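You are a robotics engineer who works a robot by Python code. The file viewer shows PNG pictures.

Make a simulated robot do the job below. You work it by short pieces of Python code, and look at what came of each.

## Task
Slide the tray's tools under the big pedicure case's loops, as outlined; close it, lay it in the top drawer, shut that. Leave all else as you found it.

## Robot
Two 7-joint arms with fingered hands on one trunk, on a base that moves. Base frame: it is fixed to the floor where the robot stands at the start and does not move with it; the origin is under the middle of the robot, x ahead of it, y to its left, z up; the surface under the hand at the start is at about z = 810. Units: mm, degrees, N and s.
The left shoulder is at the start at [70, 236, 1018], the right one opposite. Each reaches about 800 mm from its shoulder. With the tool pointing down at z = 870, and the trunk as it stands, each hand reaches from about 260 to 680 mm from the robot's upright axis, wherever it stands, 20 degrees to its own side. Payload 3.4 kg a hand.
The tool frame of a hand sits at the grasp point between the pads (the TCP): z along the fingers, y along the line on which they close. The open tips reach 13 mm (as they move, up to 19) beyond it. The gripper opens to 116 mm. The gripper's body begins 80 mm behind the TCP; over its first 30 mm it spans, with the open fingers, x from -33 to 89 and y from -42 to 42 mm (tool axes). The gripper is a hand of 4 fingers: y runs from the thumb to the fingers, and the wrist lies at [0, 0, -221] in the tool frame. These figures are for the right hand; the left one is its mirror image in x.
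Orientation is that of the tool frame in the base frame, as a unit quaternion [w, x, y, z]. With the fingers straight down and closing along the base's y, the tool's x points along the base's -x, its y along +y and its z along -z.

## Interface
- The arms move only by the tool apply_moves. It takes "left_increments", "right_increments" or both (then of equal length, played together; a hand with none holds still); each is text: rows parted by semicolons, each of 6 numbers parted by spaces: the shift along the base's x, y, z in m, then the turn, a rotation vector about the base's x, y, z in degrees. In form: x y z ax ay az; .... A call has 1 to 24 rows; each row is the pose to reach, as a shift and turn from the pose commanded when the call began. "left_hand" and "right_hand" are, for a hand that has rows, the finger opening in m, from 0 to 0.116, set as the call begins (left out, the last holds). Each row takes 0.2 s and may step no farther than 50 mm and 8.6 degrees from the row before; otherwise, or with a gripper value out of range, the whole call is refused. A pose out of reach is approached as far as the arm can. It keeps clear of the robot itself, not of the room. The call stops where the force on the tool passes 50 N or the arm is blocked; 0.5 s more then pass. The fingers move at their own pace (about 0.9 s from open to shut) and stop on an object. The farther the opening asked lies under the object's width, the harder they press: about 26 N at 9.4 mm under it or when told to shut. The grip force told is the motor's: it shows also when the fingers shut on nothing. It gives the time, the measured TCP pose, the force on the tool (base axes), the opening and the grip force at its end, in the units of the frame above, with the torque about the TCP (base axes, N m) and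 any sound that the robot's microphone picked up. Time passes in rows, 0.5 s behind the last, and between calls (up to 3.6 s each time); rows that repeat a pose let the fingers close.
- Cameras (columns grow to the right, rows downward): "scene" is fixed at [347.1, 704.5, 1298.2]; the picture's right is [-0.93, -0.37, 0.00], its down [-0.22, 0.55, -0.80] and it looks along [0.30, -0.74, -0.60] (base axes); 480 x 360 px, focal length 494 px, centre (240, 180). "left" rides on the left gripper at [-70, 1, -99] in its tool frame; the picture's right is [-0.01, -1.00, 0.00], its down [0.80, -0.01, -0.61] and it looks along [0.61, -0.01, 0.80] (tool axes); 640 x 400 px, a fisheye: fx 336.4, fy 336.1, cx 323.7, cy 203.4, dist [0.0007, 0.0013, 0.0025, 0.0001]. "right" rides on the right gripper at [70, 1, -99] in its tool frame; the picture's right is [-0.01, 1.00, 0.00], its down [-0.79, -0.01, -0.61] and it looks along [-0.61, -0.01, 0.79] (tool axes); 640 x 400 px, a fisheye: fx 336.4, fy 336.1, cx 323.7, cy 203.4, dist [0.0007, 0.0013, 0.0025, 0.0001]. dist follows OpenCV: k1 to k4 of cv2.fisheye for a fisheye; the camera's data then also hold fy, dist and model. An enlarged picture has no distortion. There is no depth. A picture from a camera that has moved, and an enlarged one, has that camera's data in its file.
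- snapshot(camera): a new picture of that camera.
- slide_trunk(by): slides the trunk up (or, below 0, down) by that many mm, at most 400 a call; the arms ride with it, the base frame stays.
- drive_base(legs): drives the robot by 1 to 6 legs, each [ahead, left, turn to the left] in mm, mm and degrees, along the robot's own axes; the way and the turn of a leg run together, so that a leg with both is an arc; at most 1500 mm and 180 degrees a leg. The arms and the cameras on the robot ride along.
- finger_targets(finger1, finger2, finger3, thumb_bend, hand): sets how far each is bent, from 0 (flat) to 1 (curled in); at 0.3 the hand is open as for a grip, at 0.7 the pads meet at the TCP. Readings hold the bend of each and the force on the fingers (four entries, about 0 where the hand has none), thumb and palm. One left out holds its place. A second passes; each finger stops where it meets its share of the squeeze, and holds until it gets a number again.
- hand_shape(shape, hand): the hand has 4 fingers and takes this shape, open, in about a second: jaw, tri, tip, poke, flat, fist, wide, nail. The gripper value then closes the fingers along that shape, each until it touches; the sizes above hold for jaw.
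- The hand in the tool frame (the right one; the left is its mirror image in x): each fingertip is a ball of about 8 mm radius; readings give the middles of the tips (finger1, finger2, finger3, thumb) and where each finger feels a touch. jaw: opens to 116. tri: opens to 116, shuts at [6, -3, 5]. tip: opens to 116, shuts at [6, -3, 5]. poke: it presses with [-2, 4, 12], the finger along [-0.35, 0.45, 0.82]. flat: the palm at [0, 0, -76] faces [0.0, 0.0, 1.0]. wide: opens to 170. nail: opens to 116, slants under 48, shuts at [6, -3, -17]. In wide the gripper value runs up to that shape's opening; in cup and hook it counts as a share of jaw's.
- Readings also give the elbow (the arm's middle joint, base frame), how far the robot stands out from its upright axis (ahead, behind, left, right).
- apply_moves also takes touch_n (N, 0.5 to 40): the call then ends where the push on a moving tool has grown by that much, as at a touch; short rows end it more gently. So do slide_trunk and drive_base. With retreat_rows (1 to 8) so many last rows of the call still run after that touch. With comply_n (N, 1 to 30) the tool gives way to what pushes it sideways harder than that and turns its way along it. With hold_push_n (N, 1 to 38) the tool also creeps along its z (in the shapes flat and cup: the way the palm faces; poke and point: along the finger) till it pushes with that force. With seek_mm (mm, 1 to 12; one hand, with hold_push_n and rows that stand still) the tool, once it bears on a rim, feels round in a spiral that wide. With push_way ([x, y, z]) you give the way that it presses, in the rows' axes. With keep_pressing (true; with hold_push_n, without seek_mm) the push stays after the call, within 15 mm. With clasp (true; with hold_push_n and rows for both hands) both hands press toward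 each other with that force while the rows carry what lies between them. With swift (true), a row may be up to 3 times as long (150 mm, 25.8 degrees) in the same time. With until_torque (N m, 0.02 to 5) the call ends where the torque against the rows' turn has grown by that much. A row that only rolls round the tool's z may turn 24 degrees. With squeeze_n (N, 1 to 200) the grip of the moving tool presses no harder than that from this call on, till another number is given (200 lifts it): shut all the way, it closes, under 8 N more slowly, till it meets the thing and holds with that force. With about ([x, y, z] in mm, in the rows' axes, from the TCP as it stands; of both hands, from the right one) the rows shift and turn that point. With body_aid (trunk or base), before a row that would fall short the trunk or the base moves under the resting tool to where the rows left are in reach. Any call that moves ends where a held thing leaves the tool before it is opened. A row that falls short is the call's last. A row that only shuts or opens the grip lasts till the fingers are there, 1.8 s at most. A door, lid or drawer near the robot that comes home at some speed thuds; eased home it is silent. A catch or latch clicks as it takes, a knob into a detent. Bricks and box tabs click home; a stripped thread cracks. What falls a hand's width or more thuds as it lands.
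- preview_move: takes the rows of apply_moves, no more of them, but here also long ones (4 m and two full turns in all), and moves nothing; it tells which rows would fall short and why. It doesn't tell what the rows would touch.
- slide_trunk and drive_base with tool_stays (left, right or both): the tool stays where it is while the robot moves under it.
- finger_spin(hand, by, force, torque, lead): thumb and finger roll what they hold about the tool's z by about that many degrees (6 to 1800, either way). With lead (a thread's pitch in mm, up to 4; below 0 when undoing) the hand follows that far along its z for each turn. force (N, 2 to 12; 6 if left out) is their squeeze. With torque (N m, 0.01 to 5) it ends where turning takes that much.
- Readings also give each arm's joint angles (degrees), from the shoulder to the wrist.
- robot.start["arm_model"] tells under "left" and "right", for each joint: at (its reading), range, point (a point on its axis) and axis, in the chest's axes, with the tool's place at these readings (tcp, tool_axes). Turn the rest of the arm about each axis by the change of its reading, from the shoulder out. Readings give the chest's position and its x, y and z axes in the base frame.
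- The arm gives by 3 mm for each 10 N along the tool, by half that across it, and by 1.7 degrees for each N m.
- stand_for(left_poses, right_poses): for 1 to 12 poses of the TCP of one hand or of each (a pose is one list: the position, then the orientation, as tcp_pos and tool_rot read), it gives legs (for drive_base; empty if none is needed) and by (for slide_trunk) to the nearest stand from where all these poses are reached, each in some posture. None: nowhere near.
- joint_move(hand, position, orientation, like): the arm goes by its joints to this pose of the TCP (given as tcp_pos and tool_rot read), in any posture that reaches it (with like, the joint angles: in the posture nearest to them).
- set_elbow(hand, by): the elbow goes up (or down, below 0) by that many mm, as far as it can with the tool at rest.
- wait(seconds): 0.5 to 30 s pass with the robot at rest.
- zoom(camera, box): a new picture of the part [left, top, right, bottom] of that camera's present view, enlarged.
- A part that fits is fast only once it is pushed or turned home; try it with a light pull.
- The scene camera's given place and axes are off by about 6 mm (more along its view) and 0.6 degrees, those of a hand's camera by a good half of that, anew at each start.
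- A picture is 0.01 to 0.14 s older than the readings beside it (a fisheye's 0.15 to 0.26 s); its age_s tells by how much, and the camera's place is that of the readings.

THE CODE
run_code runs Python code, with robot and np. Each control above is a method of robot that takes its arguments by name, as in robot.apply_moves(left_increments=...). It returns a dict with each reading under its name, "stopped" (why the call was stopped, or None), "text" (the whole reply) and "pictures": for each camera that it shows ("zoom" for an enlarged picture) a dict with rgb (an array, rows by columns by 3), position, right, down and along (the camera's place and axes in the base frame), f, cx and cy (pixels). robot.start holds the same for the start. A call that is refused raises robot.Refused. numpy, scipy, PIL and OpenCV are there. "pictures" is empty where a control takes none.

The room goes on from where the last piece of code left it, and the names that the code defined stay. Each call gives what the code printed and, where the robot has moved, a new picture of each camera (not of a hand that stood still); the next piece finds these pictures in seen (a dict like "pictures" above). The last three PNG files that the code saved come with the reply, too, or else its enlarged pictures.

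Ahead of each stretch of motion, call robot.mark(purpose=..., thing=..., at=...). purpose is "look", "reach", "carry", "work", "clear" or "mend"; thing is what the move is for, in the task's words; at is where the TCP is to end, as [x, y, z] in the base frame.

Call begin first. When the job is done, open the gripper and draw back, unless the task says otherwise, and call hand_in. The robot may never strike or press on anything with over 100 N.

Request:
begin()

```text
The code runs in /workdir/runs/start0.
t: 0.0
left_tcp_pos: [476.1, 287.9, 1031.2]
left_tool_rot: [-0.001, 0.0, 1.0, 0.0]
left_force: [0.6, 1.0, 0.6]
left_wrist_torque: [0.01, -0.03, 0.0]
left_finger_gap: 115.7
left_grip_force: 0.0
left_shape: jaw
left_bend: [0.3, 0.3, 0.3, 0.3]
left_finger forces: [0.0, 0.0, 0.1, 0.0, 0.0, 0.1]
left_fingertips: [[-19.3, 66.0, 5.7], [18.2, 66.5, 5.3], [19.0, -64.8, 4.8], [-18.1, -65.7, 5.5]]
left_joint angles: [119.8, 50.4, -89.3, 83.3, -72.7, 115.3, -53.1]
left_elbow: [242.3, 429.0, 1115.5]
right_tcp_pos: [467.8, -92.1, 1000.9]
right_tool_rot: [-0.001, 0.0, 1.0, 0.001]
right_force: [0.7, -0.2, -0.5]
right_wrist_torque: [0.03, -0.04, 0.02]
right_finger_gap: 116.2
right_grip_force: 0.1
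right_shape: jaw
right_bend: [0.3, 0.3, 0.3, 0.3]
right_finger forces: [0.1, 0.0, 0.0, 0.0, 0.0, 0.0]
right_fingertips: [[18.6, 65.3, 4.9], [-18.9, 65.7, 4.1], [-18.6, -65.7, 4.9], [18.6, -65.6, 5.1]]
right_joint angles: [103.7, 24.6, -71.2, 84.0, -79.2, 115.2, 153.9]
right_elbow: [316.9, -324.1, 1089.8]
trunk travel left (down, up): [-525.0, 415.0]
robot x, y, heading: [-2.2, -0.7, 0.2]
stands out: [572.0, 263.0, 493.0, 397.0]
chest position: [3.3, 1.2, 1017.5]
chest axes: [[1.0, 0.0, -0.003], [0.0, 1.0, -0.0007], [0.003, 0.0007, 1.0]]
at 0 s; pictures: scene, right, left
```

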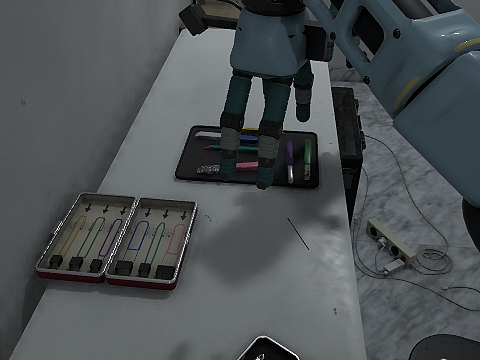

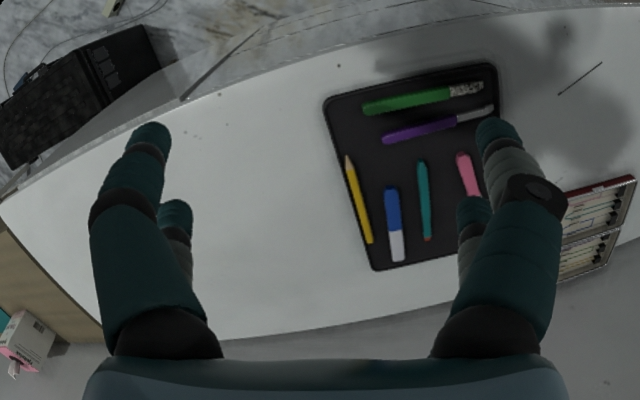

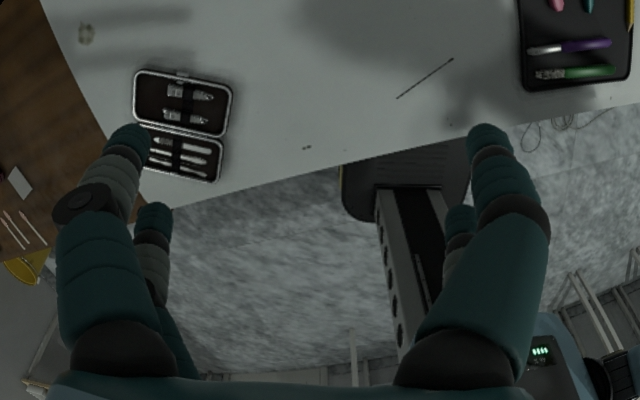

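```python
import numpy as np
from PIL import Image
print(robot.start.keys())
for k,v in robot.start['pictures'].items():
    print(k,{a:(b if a!='rgb' else b.shape) for a,b in v.items()})
print(robot.start['arm_model'])
z=robot.zoom(camera='scene',box=[25,180,205,315])
print(z['text'])
z2=robot.zoom(camera='scene',box=[165,100,335,210])
z3=robot.zoom(camera='right',box=[310,50,530,280])
```

```text
dict_keys(['stopped', 'text', 't', 'left_tcp_pos', 'left_tool_rot', 'left_force', 'left_wrist_torque', 'left_finger_gap', 'left_grip_force', 'left_shape', 'left_bend', 'left_finger forces', 'left_fingertips', 'left_joint angles', 'left_elbow', 'right_tcp_pos', 'right_tool_rot', 'right_force', 'right_wrist_torque', 'right_finger_gap', 'right_grip_force', 'right_shape', 'right_bend', 'right_finger forces', 'right_fingertips', 'right_joint angles', 'right_elbow', 'trunk travel left (down, up)', 'robot x, y, heading', 'stands out', 'chest position', 'chest axes', 'pictures', 'arm_model'])
scene {'position': array([ 347.1,  704.5, 1298.2]), 'right': array([-0.9286, -0.371 ,  0.    ]), 'down': array([-0.2217,  0.5549, -0.8019]), 'along': array([ 0.2975, -0.7446, -0.5975]), 'f': 494.5, 'cx': 240.0, 'cy': 180.0, 'age_s': 0.124, 'rgb': (360, 480, 3)}
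right {'position': array([ 398.1,  -91.5, 1098.1]), 'right': array([ 9.9e-03,  1.0e+00, -7.0e-04]), 'down': array([ 0.7953, -0.0076,  0.6062]), 'along': array([ 0.6062, -0.0066, -0.7953]), 'f': 336.4, 'cx': 323.7, 'cy': 203.4, 'fy': 336.1, 'dist': array([0.0007, 0.0013, 0.0025, 0.0001]), 'model': 'fisheye', 'age_s': 0.212, 'rgb': (400, 640, 3)}
left {'position': array([ 548.8,  290.2, 1129.6]), 'right': array([ 0.0106, -1.    ,  0.0026]), 'down': array([-0.7928, -0.0068,  0.6095]), 'along': array([-0.6094, -0.0084, -0.7928]), 'f': 336.4, 'cx': 323.7, 'cy': 203.4, 'fy': 336.1, 'dist': array([0.0007, 0.0013, 0.0025, 0.0001]), 'model': 'fisheye', 'age_s': 0.181, 'rgb': (400, 640, 3)}
{'left': {'at': [119.84, 50.44, -89.33, 83.31, -72.74, 115.25, -53.1], 'range': [[-66.0, 170.0], [-23.0, 147.0], [-147.0, 147.0], [2.0, 144.0], [-164.0, 164.0], [-115.0, 115.0], [-172.0, 172.0]], 'point': [[66.9, 168.5, 0.4], [66.9, 235.4, 0.5], [112.2, 298.6, 26.6], [236.7, 427.9, 99.1], [320.3, 399.3, 148.6], [469.2, 287.2, 237.3], [469.4, 287.3, 182.3]], 'axis': [[0.0, -1.0, -0.0007], [-0.5002, -0.0006, 0.8659], [-0.5514, -0.7708, -0.3191], [0.508, -0.0069, -0.8613], [-0.7214, 0.5429, -0.4298], [0.6001, 0.7999, 0.0031], [-0.0047, -0.0004, 1.0]], 'slides': [False, False, False, False, False, False, False], 'tcp': [470.2, 287.3, 15.9], 'tool_axes': [[-1.0, -0.0004, -0.0047], [-0.0004, 1.0, 0.0004], [0.0047, 0.0004, -1.0]]}, 'right': {'at': [103.7, 24.59, -71.21, 83.98, -79.19, 115.21, 153.89], 'range': [[-66.0, 170.0], [-23.0, 147.0], [-147.0, 147.0], [2.0, 144.0], [-164.0, 164.0], [-115.0, 115.0], [-172.0, 172.0]], 'point': [[66.9, -169.9, 0.2], [66.9, -236.8, 0.1], [139.4, -270.9, 18.0], [317.1, -326.0, 71.4], [379.9, -261.5, 118.0], [461.6, -93.9, 206.4], [461.9, -93.9, 151.4]], 'axis': [[0.0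, -1.0, -0.0007], [0.2398, 0.0007, -0.9708], [0.8828, -0.4163, 0.2177], [-0.3571, -0.2935, 0.8867], [0.3961, 0.8122, 0.4284], [-0.8979, 0.4402, -0.0043], [0.0051, 0.0006, -1.0]], 'slides': [False, False, False, False, False, False, False], 'tcp': [462.7, -93.8, -15.0], 'tool_axes': [[-1.0, 0.0001, -0.0051], [0.0001, 1.0, 0.0006], [0.0051, 0.0006, -1.0]]}}
2.67 times; it has an f, cx and cy of its own
at 0 s; pictures: 002_zoom.png, 003_zoom.png, 004_zoom.png
```

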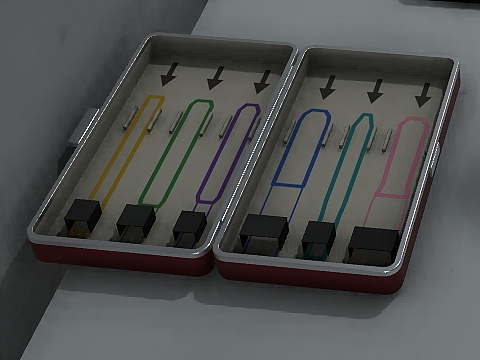

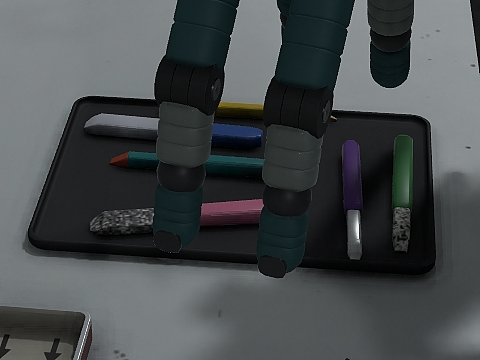

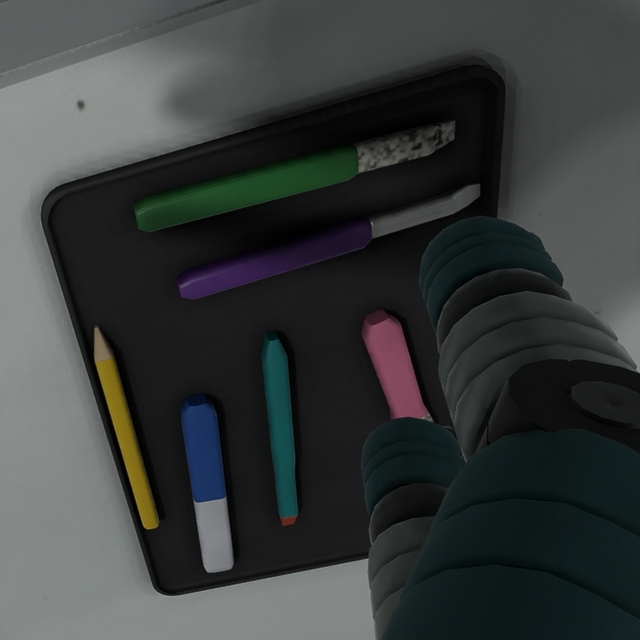

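```python
import cv2
def save(p,name,scale=1,gain=1.0):
    im=p['rgb'] if isinstance(p,dict) else p
    im=np.clip(im.astype(float)*gain,0,255).astype(np.uint8)
    if scale!=1: im=cv2.resize(im,None,fx=scale,fy=scale,interpolation=cv2.INTER_CUBIC)
    Image.fromarray(im).save(name)
a=robot.zoom(camera='scene',box=[30,185,140,285])['pictures']['zoom']
b=robot.zoom(camera='scene',box=[100,190,205,295])['pictures']['zoom']
c=robot.zoom(camera='right',box=[540,160,640,290])['pictures']['zoom']
print({k:v for k,v in a.items() if k!='rgb'},a['rgb'].shape)
save(a,'a.png',2,1.6);save(b,'b.png',2,1.6);save(c,'c.png',1.5,1.5)
```

```text
{'position': array([ 347.1,  704.5, 1298.2]), 'right': array([-0.9286, -0.371 ,  0.    ]), 'down': array([-0.2217,  0.5549, -0.8019]), 'along': array([ 0.2975, -0.7446, -0.5975]), 'f': 1780.4, 'cx': 798.0, 'cy': -18.0, 'age_s': 0.124} (360, 480, 3)
at 0 s; pictures: a.png, b.png, c.png
```

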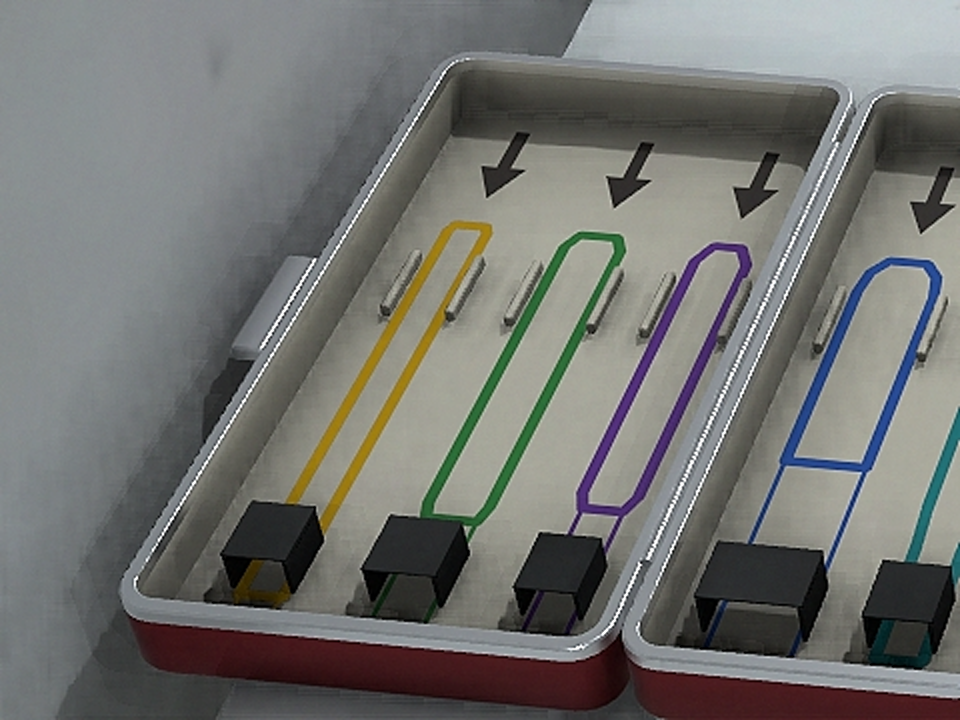

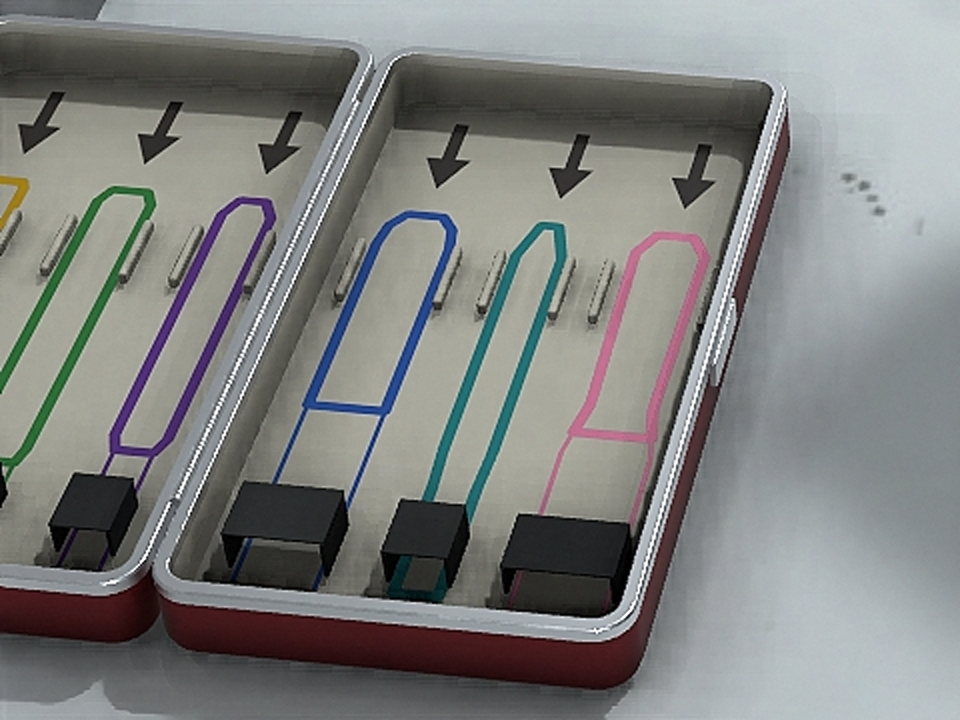

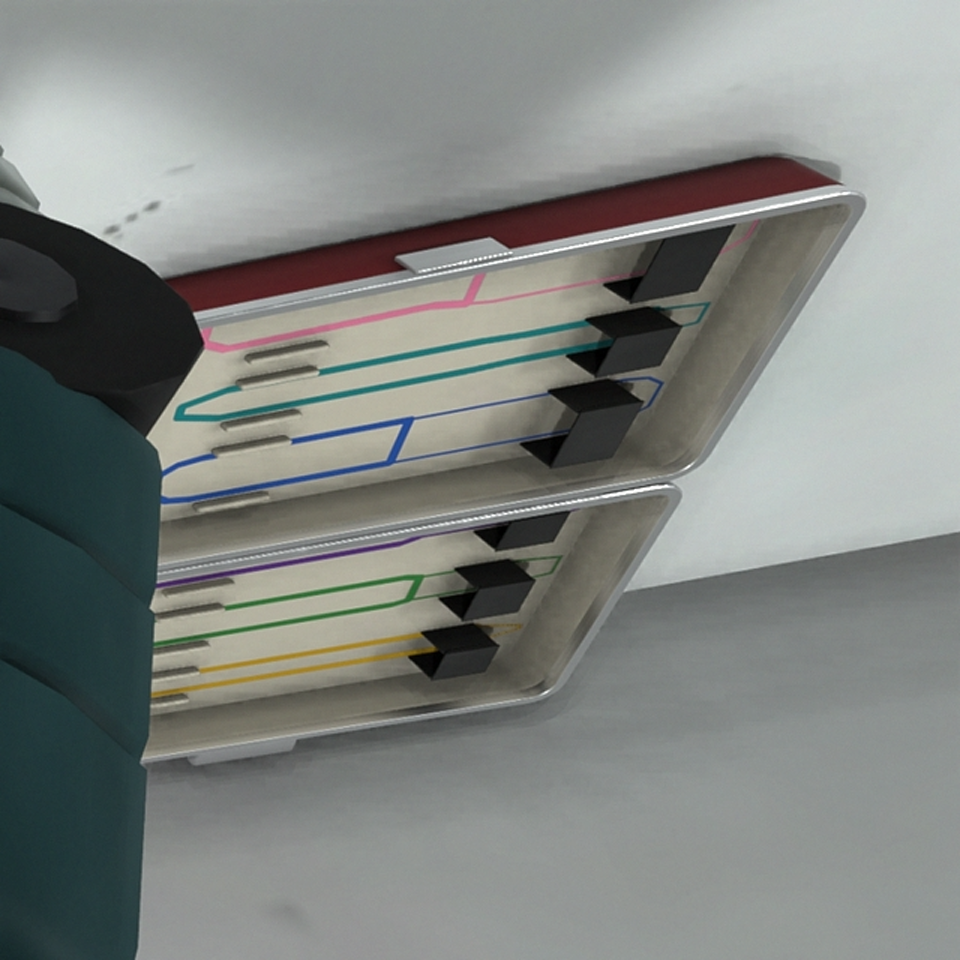

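```python
def ray(p,u,v):
    if p.get('model')=='fisheye':
        K=np.array([[p['f'],0,p['cx']],[0,p['fy'],p['cy']],[0,0,1]])
        x=(u-p['cx'])/p['f'];y=(v-p['cy'])/p['fy']
        td=np.hypot(x,y);t=td
        k=p['dist']
        for i in range(10):
            t=td/(1+k[0]*t**2+k[1]*t**4+k[2]*t**6+k[3]*t**8)
        s=np.sin(t)/max(td,1e-9)
        d=np.array([x*s,y*s,np.cos(t)])
    else:
        d=np.array([(u-p['cx'])/p['f'],(v-p['cy'])/p.get('fy',p['f']),1.0])
    d=d[0]*np.array(p['right'])+d[1]*np.array(p['down'])+d[2]*np.array(p['along'])
    return np.array(p['position'],float),d/np.linalg.norm(d)
def onz(p,u,v,z):
    o,d=ray(p,u,v); return o+d*(z-o[2])/d[2]
def proj(p,P):
    P=np.asarray(P,float)-np.array(p['position'])
    x=P@np.array(p['right']);y=P@np.array(p['down']);z=P@np.array(p['along'])
    if p.get('model')=='fisheye':
        r=np.hypot(x,y);t=np.arctan2(r,z);k=p['dist']
        td=t*(1+k[0]*t**2+k[1]*t**4+k[2]*t**6+k[3]*t**8)
        s=td/np.maximum(r,1e-9)
        return np.stack([p['cx']+p['f']*x*s,p['cy']+p['fy']*y*s],-1)
    return np.stack([p['cx']+p['f']*x/z,p['cy']+p.get('fy',p['f'])*y/z],-1)
def tri(*obs):
    A=np.zeros((3,3));b=np.zeros(3);rs=[]
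    for p,u,v in obs:
        o,d=ray(p,u,v);M=np.eye(3)-np.outer(d,d);A+=M;b+=M@o;rs.append((o,M))
    X=np.linalg.solve(A,b)
    return X,[round(float(np.linalg.norm(M@(X-o))),1) for o,M in rs]
def ortho(p,xr,yr,z,s=3,gain=1.5,grid=20):
    # top view: up = +x, left = +y
    xs=np.arange(xr[1],xr[0],-1/s);ys=np.arange(yr[1],yr[0],-1/s)
    Y,X=np.meshgrid(ys,xs)
    uv=proj(p,np.stack([X,Y,np.full_like(X,z)],-1)).astype(np.float32)
    im=cv2.remap(p['rgb'],uv[...,0]-0.5,uv[...,1]-0.5,cv2.INTER_CUBIC)
    im=np.clip(im.astype(float)*gain,0,255).astype(np.uint8).copy()
    if grid:
        for x in range(int(np.ceil(xr[0]/grid))*grid,int(xr[1]),grid):
            r=int(round((xr[1]-x)*s));cv2.line(im,(0,r),(12,r),(255,255,0),1);cv2.putText(im,str(x),(14,r+4),0,0.4,(255,255,0),1)
        for y in range(int(np.ceil(yr[0]/grid))*grid,int(yr[1]),grid):
            c=int(round((yr[1]-y)*s));cv2.line(im,(c,0),(c,12),(255,255,0),1);cv2.putText(im,str(y),(c-12,24),0,0.4,(255,255,0),1)
    return im
S0=robot.start['pictures']
Image.fromarray(ortho(S0['scene'],(150,900),(-700,700),810,s=0.8,grid=100)).save('a.png')
Image.fromarray(ortho(S0['right'],(150,900),(-900,500),810,s=0.8,grid=100)).save('b.png')
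Image.fromarray(ortho(S0['left'],(150,900),(-300,1100),810,s=0.8,grid=100)).save('c.png')
```

```text
at 0 s; pictures: a.png, b.png, c.png
```

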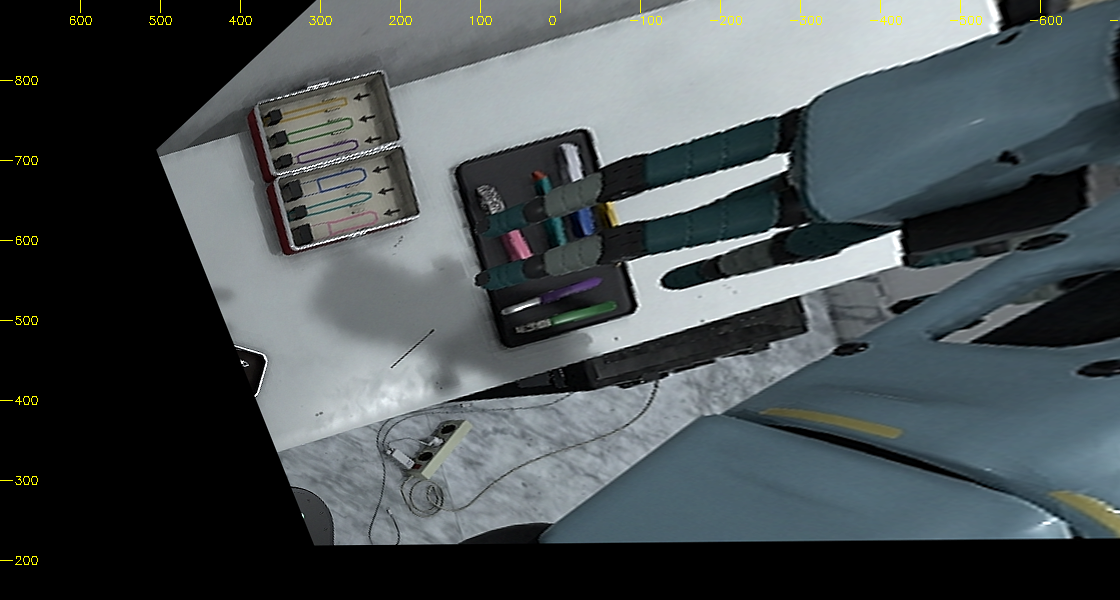

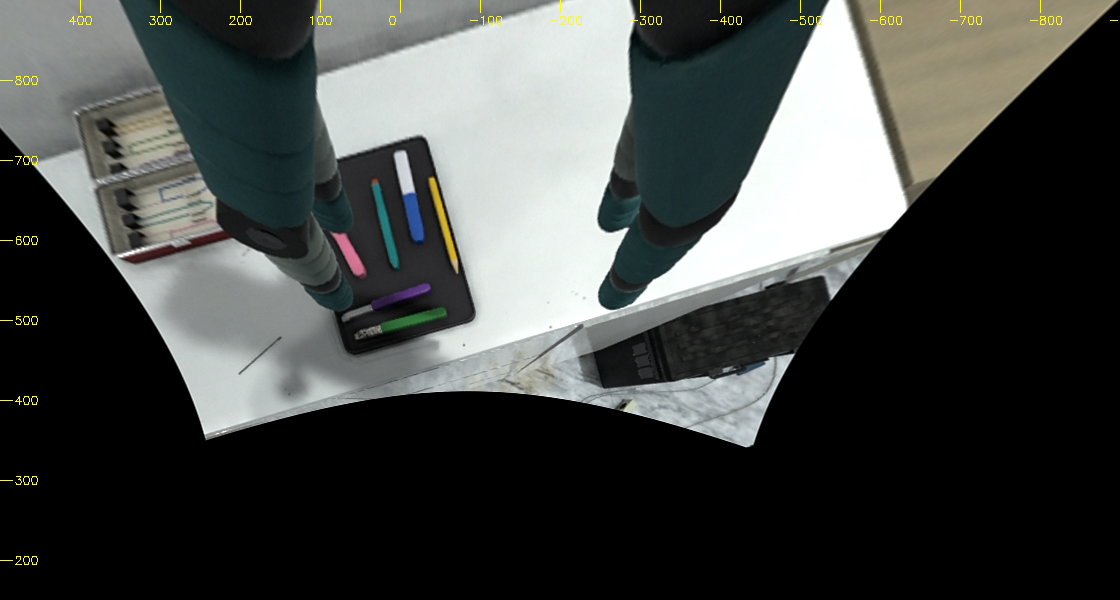

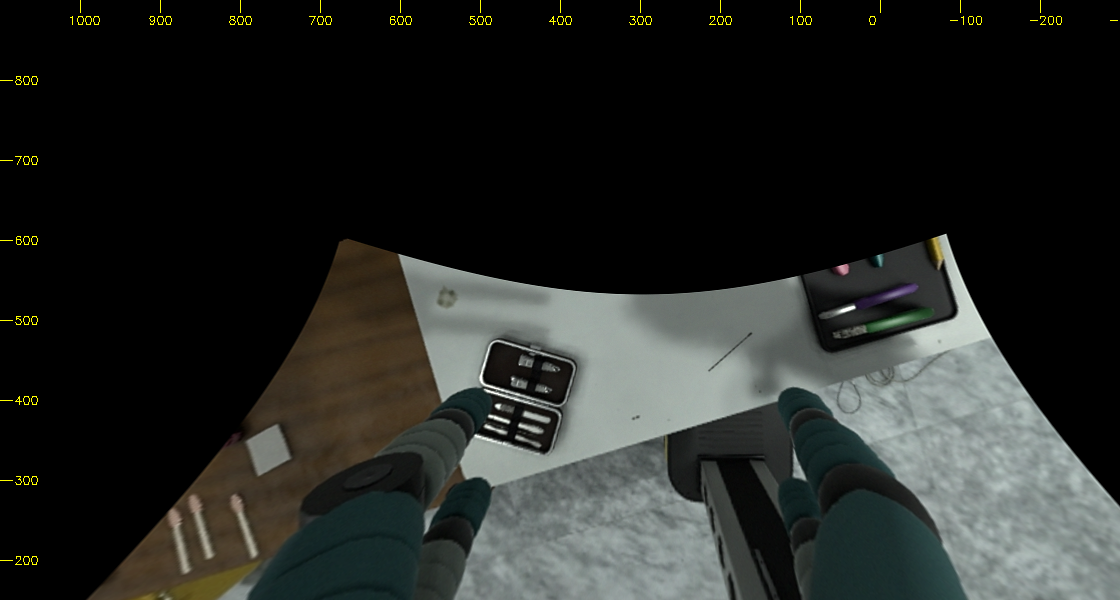

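```python
a=robot.zoom(camera='right',box=[0,0,330,200])['pictures']['zoom']
b=robot.zoom(camera='right',box=[0,180,200,400])['pictures']['zoom']
c=robot.zoom(camera='scene',box=[150,0,400,190])['pictures']['zoom']
save(a,'a.png',1.5,1.6);save(b,'b.png',1.5,1.6);save(c,'c.png',2,1.6)
```

```text
at 0 s; pictures: a.png, b.png, c.png
```

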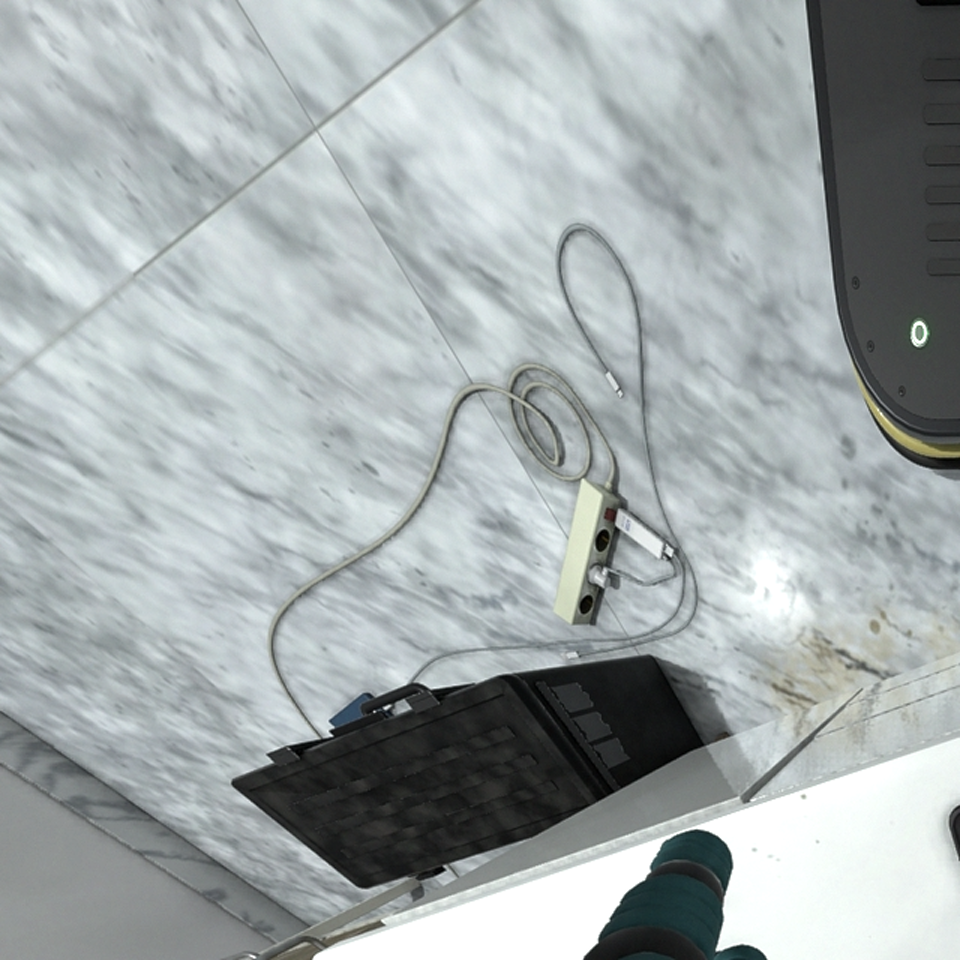

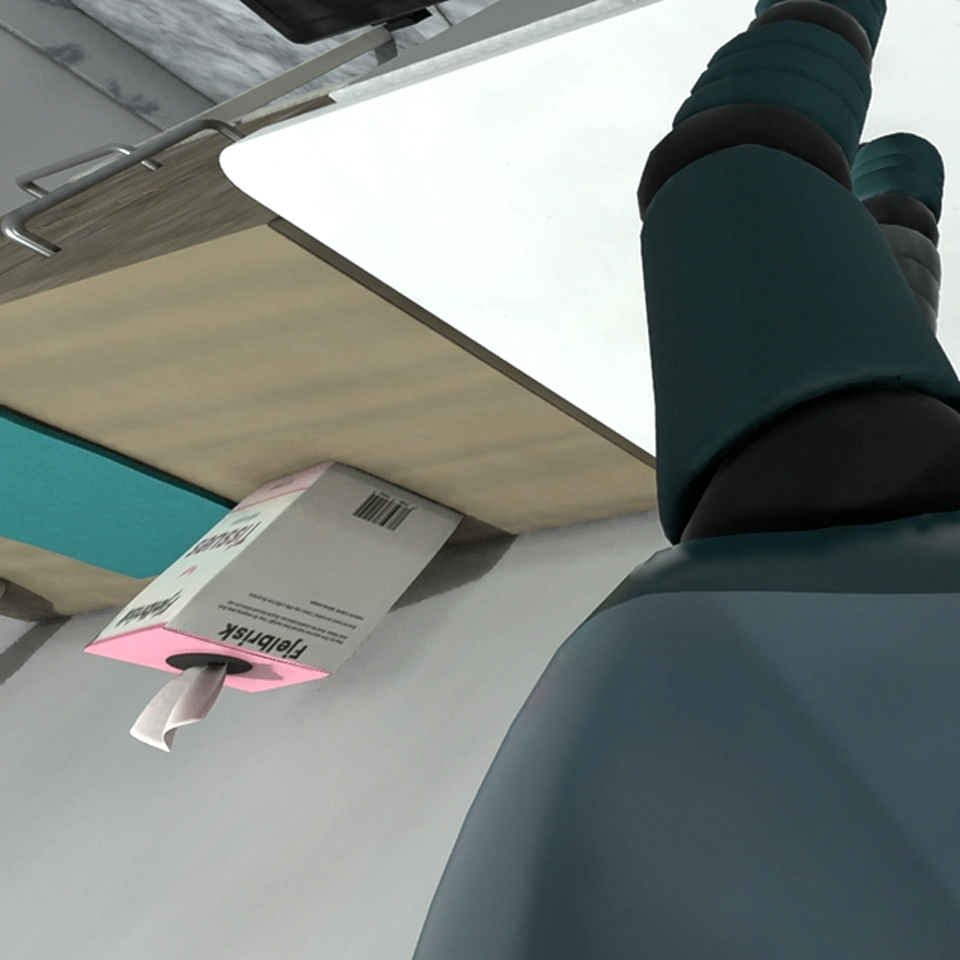

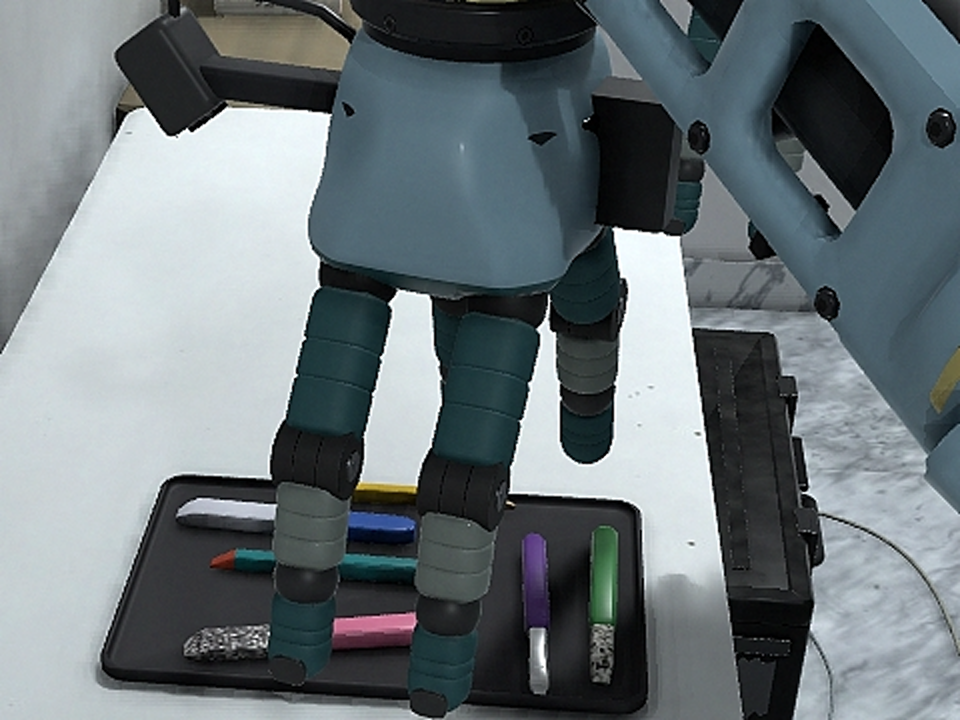

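```python
a=robot.zoom(camera='left',box=[0,0,260,400])['pictures']['zoom']
b=robot.zoom(camera='left',box=[300,100,640,400])['pictures']['zoom']
c=robot.zoom(camera='scene',box=[290,60,480,360])['pictures']['zoom']
save(a,'a.png',1.5,1.8);save(b,'b.png',1.5,1.8);save(c,'c.png',2,1.6)
```

```text
at 0 s; pictures: a.png, b.png, c.png
```

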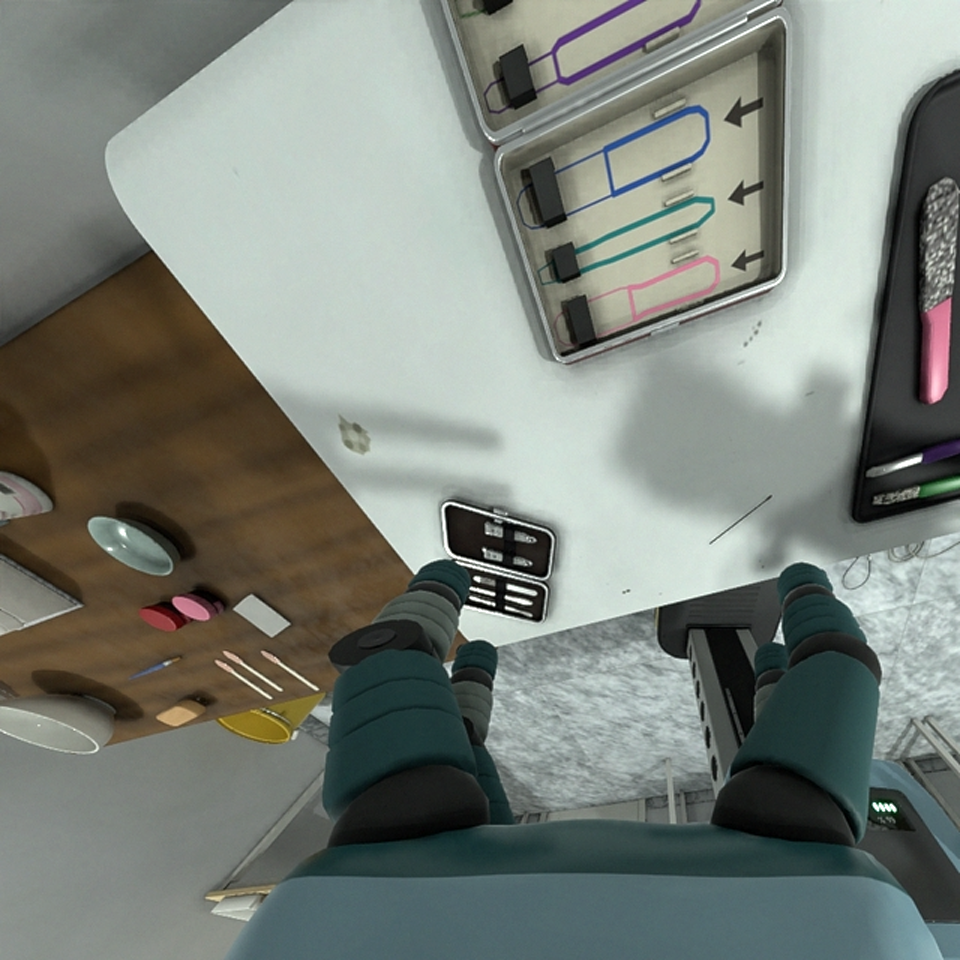

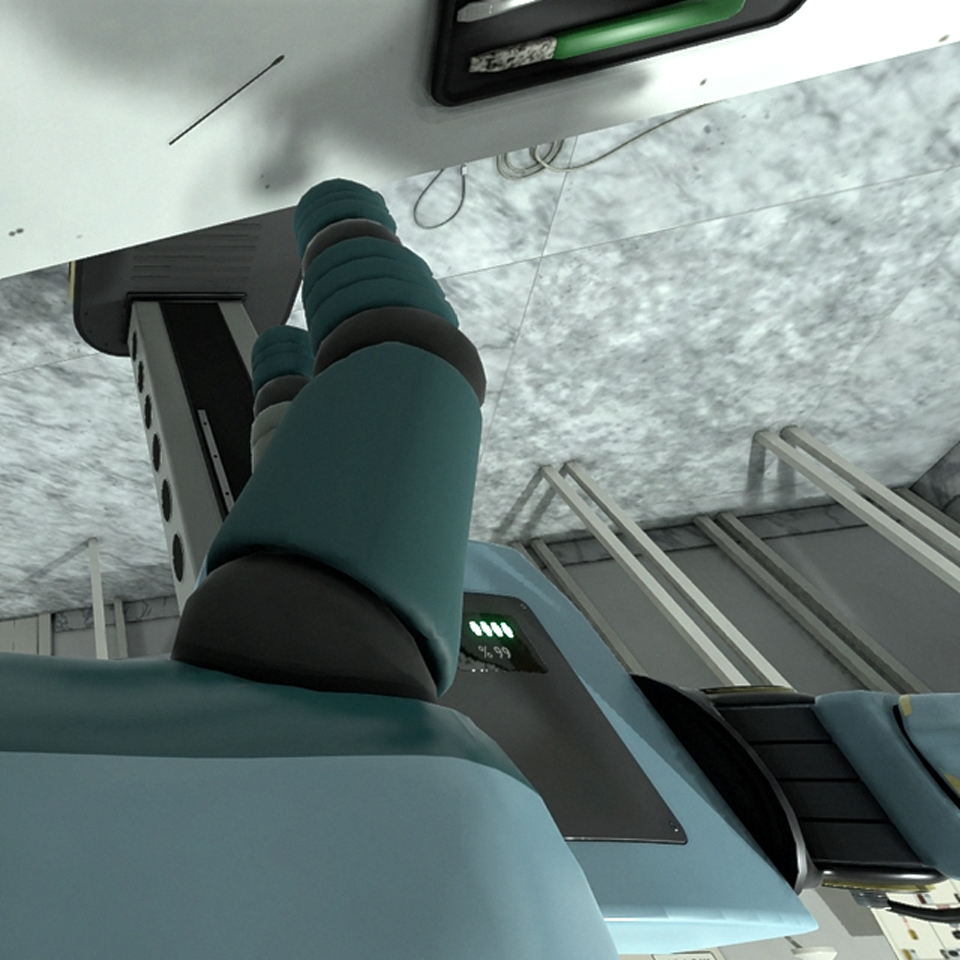

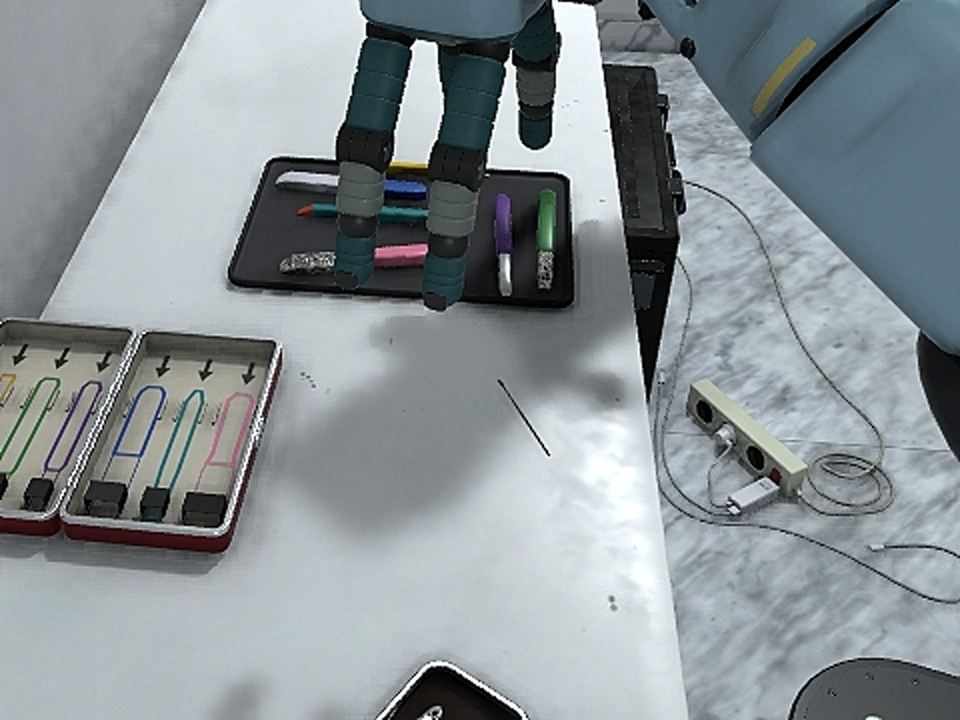

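```python
def Z(cam,box): return robot.zoom(camera=cam,box=[int(round(b)) for b in box])['pictures']['zoom']
L0=S0['left']
print(proj(L0,[[680,280,815],[630,270,815],[740,300,815],[620,20,815]]))
for box in ([100,-200,400,0],[130,0,400,20]):
    try:
        a=Z('left',box);print(box,a['rgb'].shape,a['f'],a['along'])
        save(a,'a.png' if box[1]<0 else 'b.png',1.5,1.6)
    except Exception as e: print(box,e)
```

```text
[[ 336.64107576 -151.49465669]
 [ 347.87162463 -101.99789713]
 [ 313.46994015 -205.13897526]
 [ 586.96765024  -36.48011016]]
[100, -200, 400, 0] -200 is not a number from 0 to 400
[130, 0, 400, 20] (640, 640, 3) 625.3 [-0.6094 -0.0084 -0.7928]
at 0 s; pictures: b.png
```

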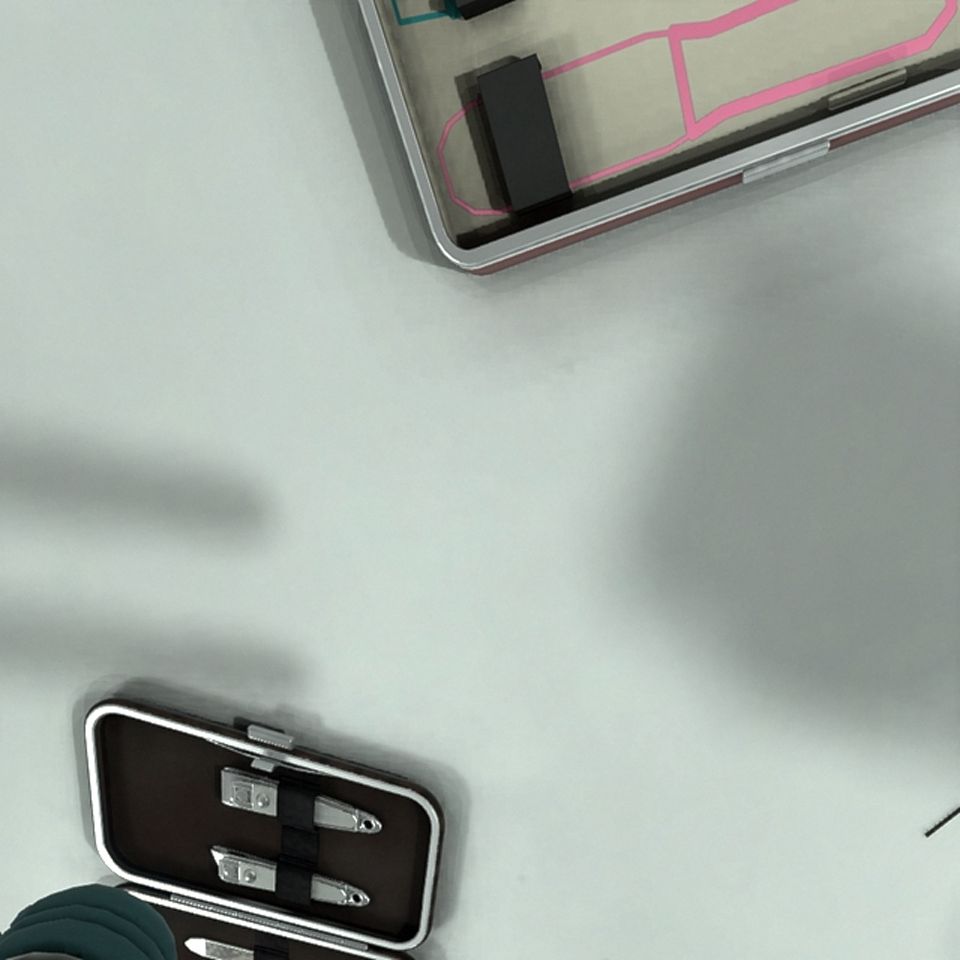

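```python
La=Z('left',[60,0,580,20]);print(La['f'],La['cx'],La['cy'])
save(La,'a.png',1.6,1.6)
Sa=Z('scene',[30,180,205,300])
Image.fromarray(ortho(Sa,(560,830),(150,420),813,s=3.5,grid=20)).save('b.png')
Image.fromarray(ortho(La,(560,830),(150,420),813,s=3.5,grid=20)).save('c.png')
```

```text
273.9 327.4 529.4
at 0 s; pictures: a.png, b.png, c.png
```

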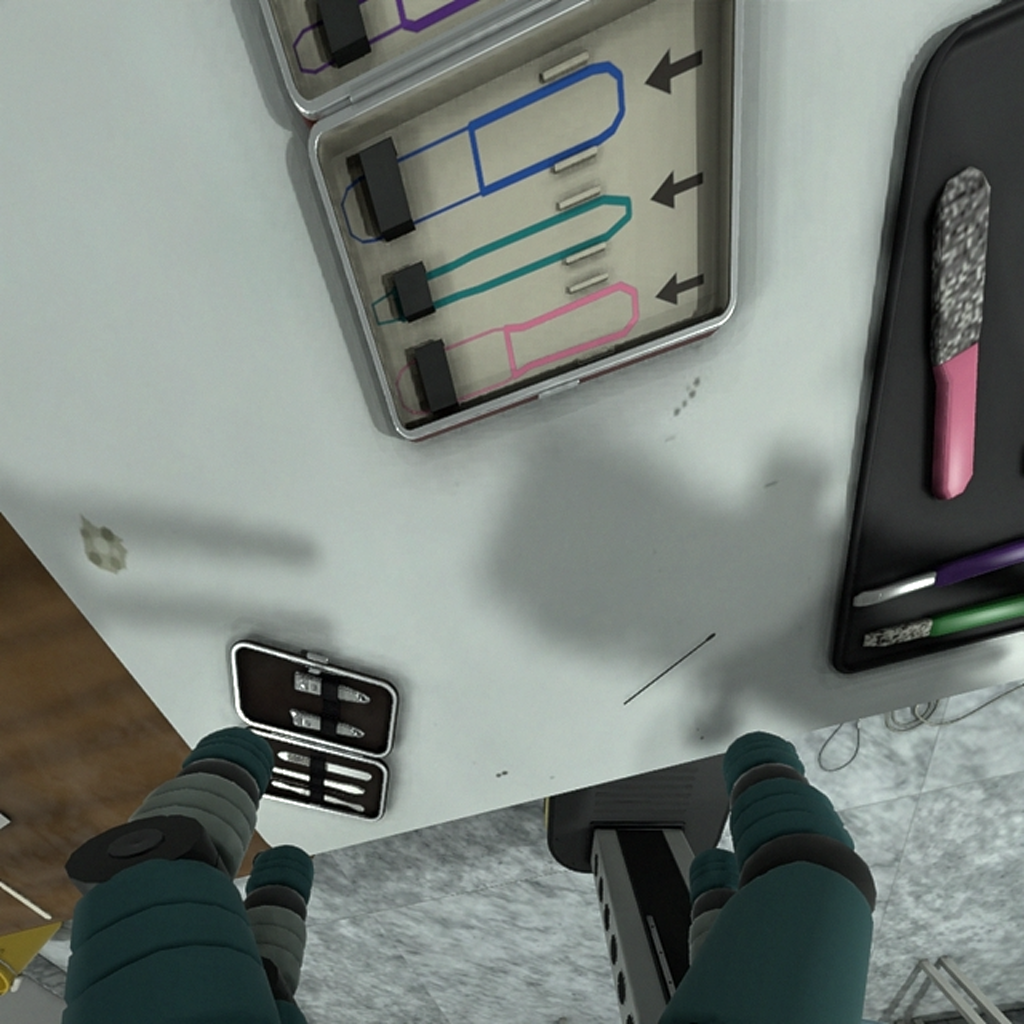

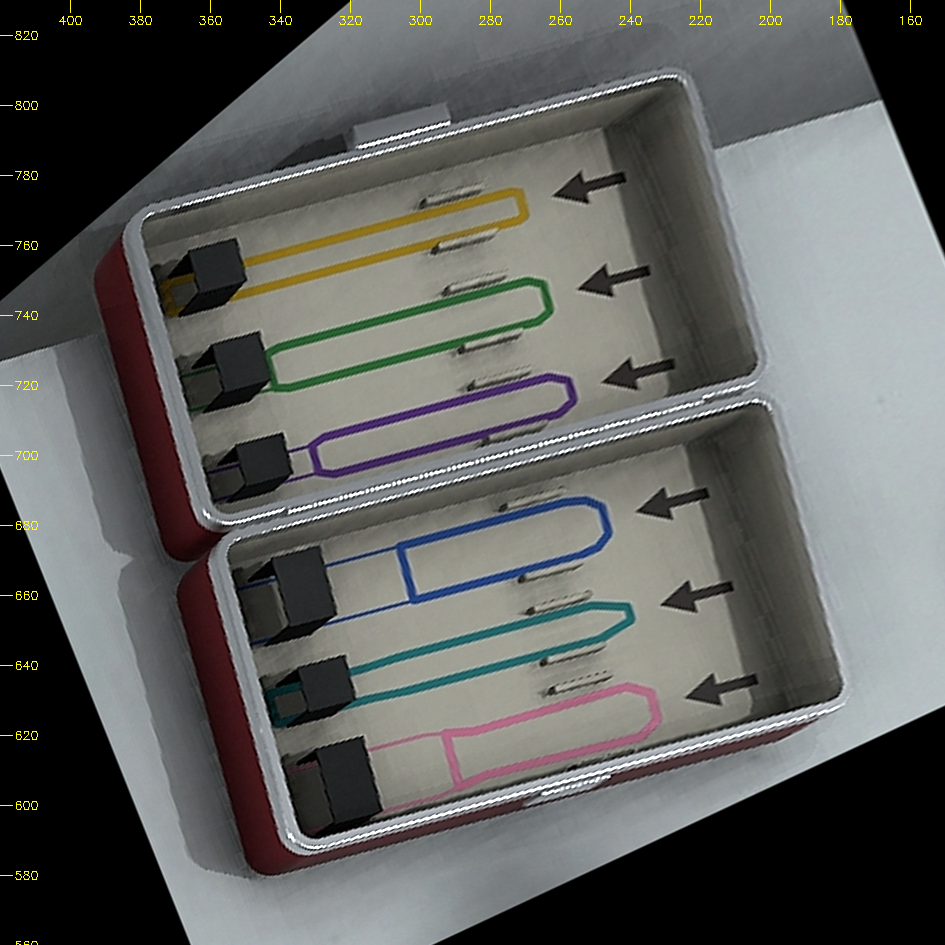

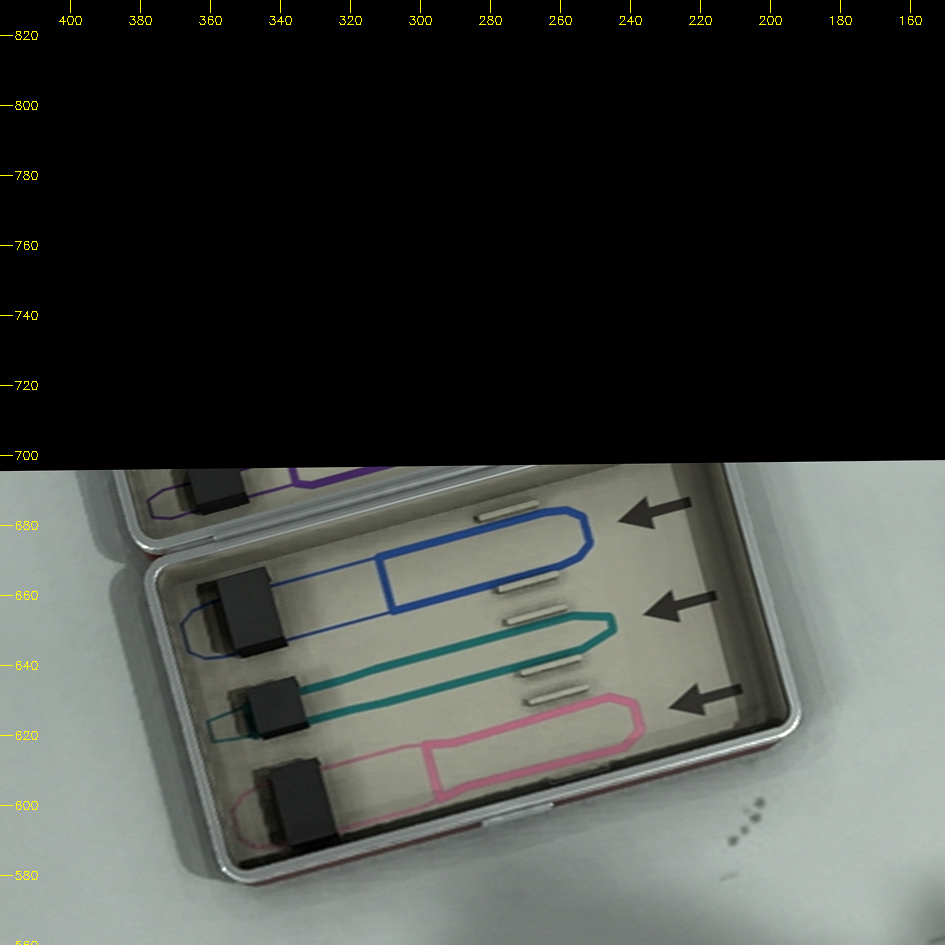

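```python
a=Z('scene',[268,130,328,190]);b=Z('scene',[185,120,265,180]);c=Z('right',[335,145,455,270])
save(a,'a.png',2,1.8);save(b,'b.png',2,1.8);save(c,'c.png',1.6,1.6)
Sg,Sb,Rb=a,b,c
```

```text
at 0 s; pictures: a.png, b.png, c.png
```

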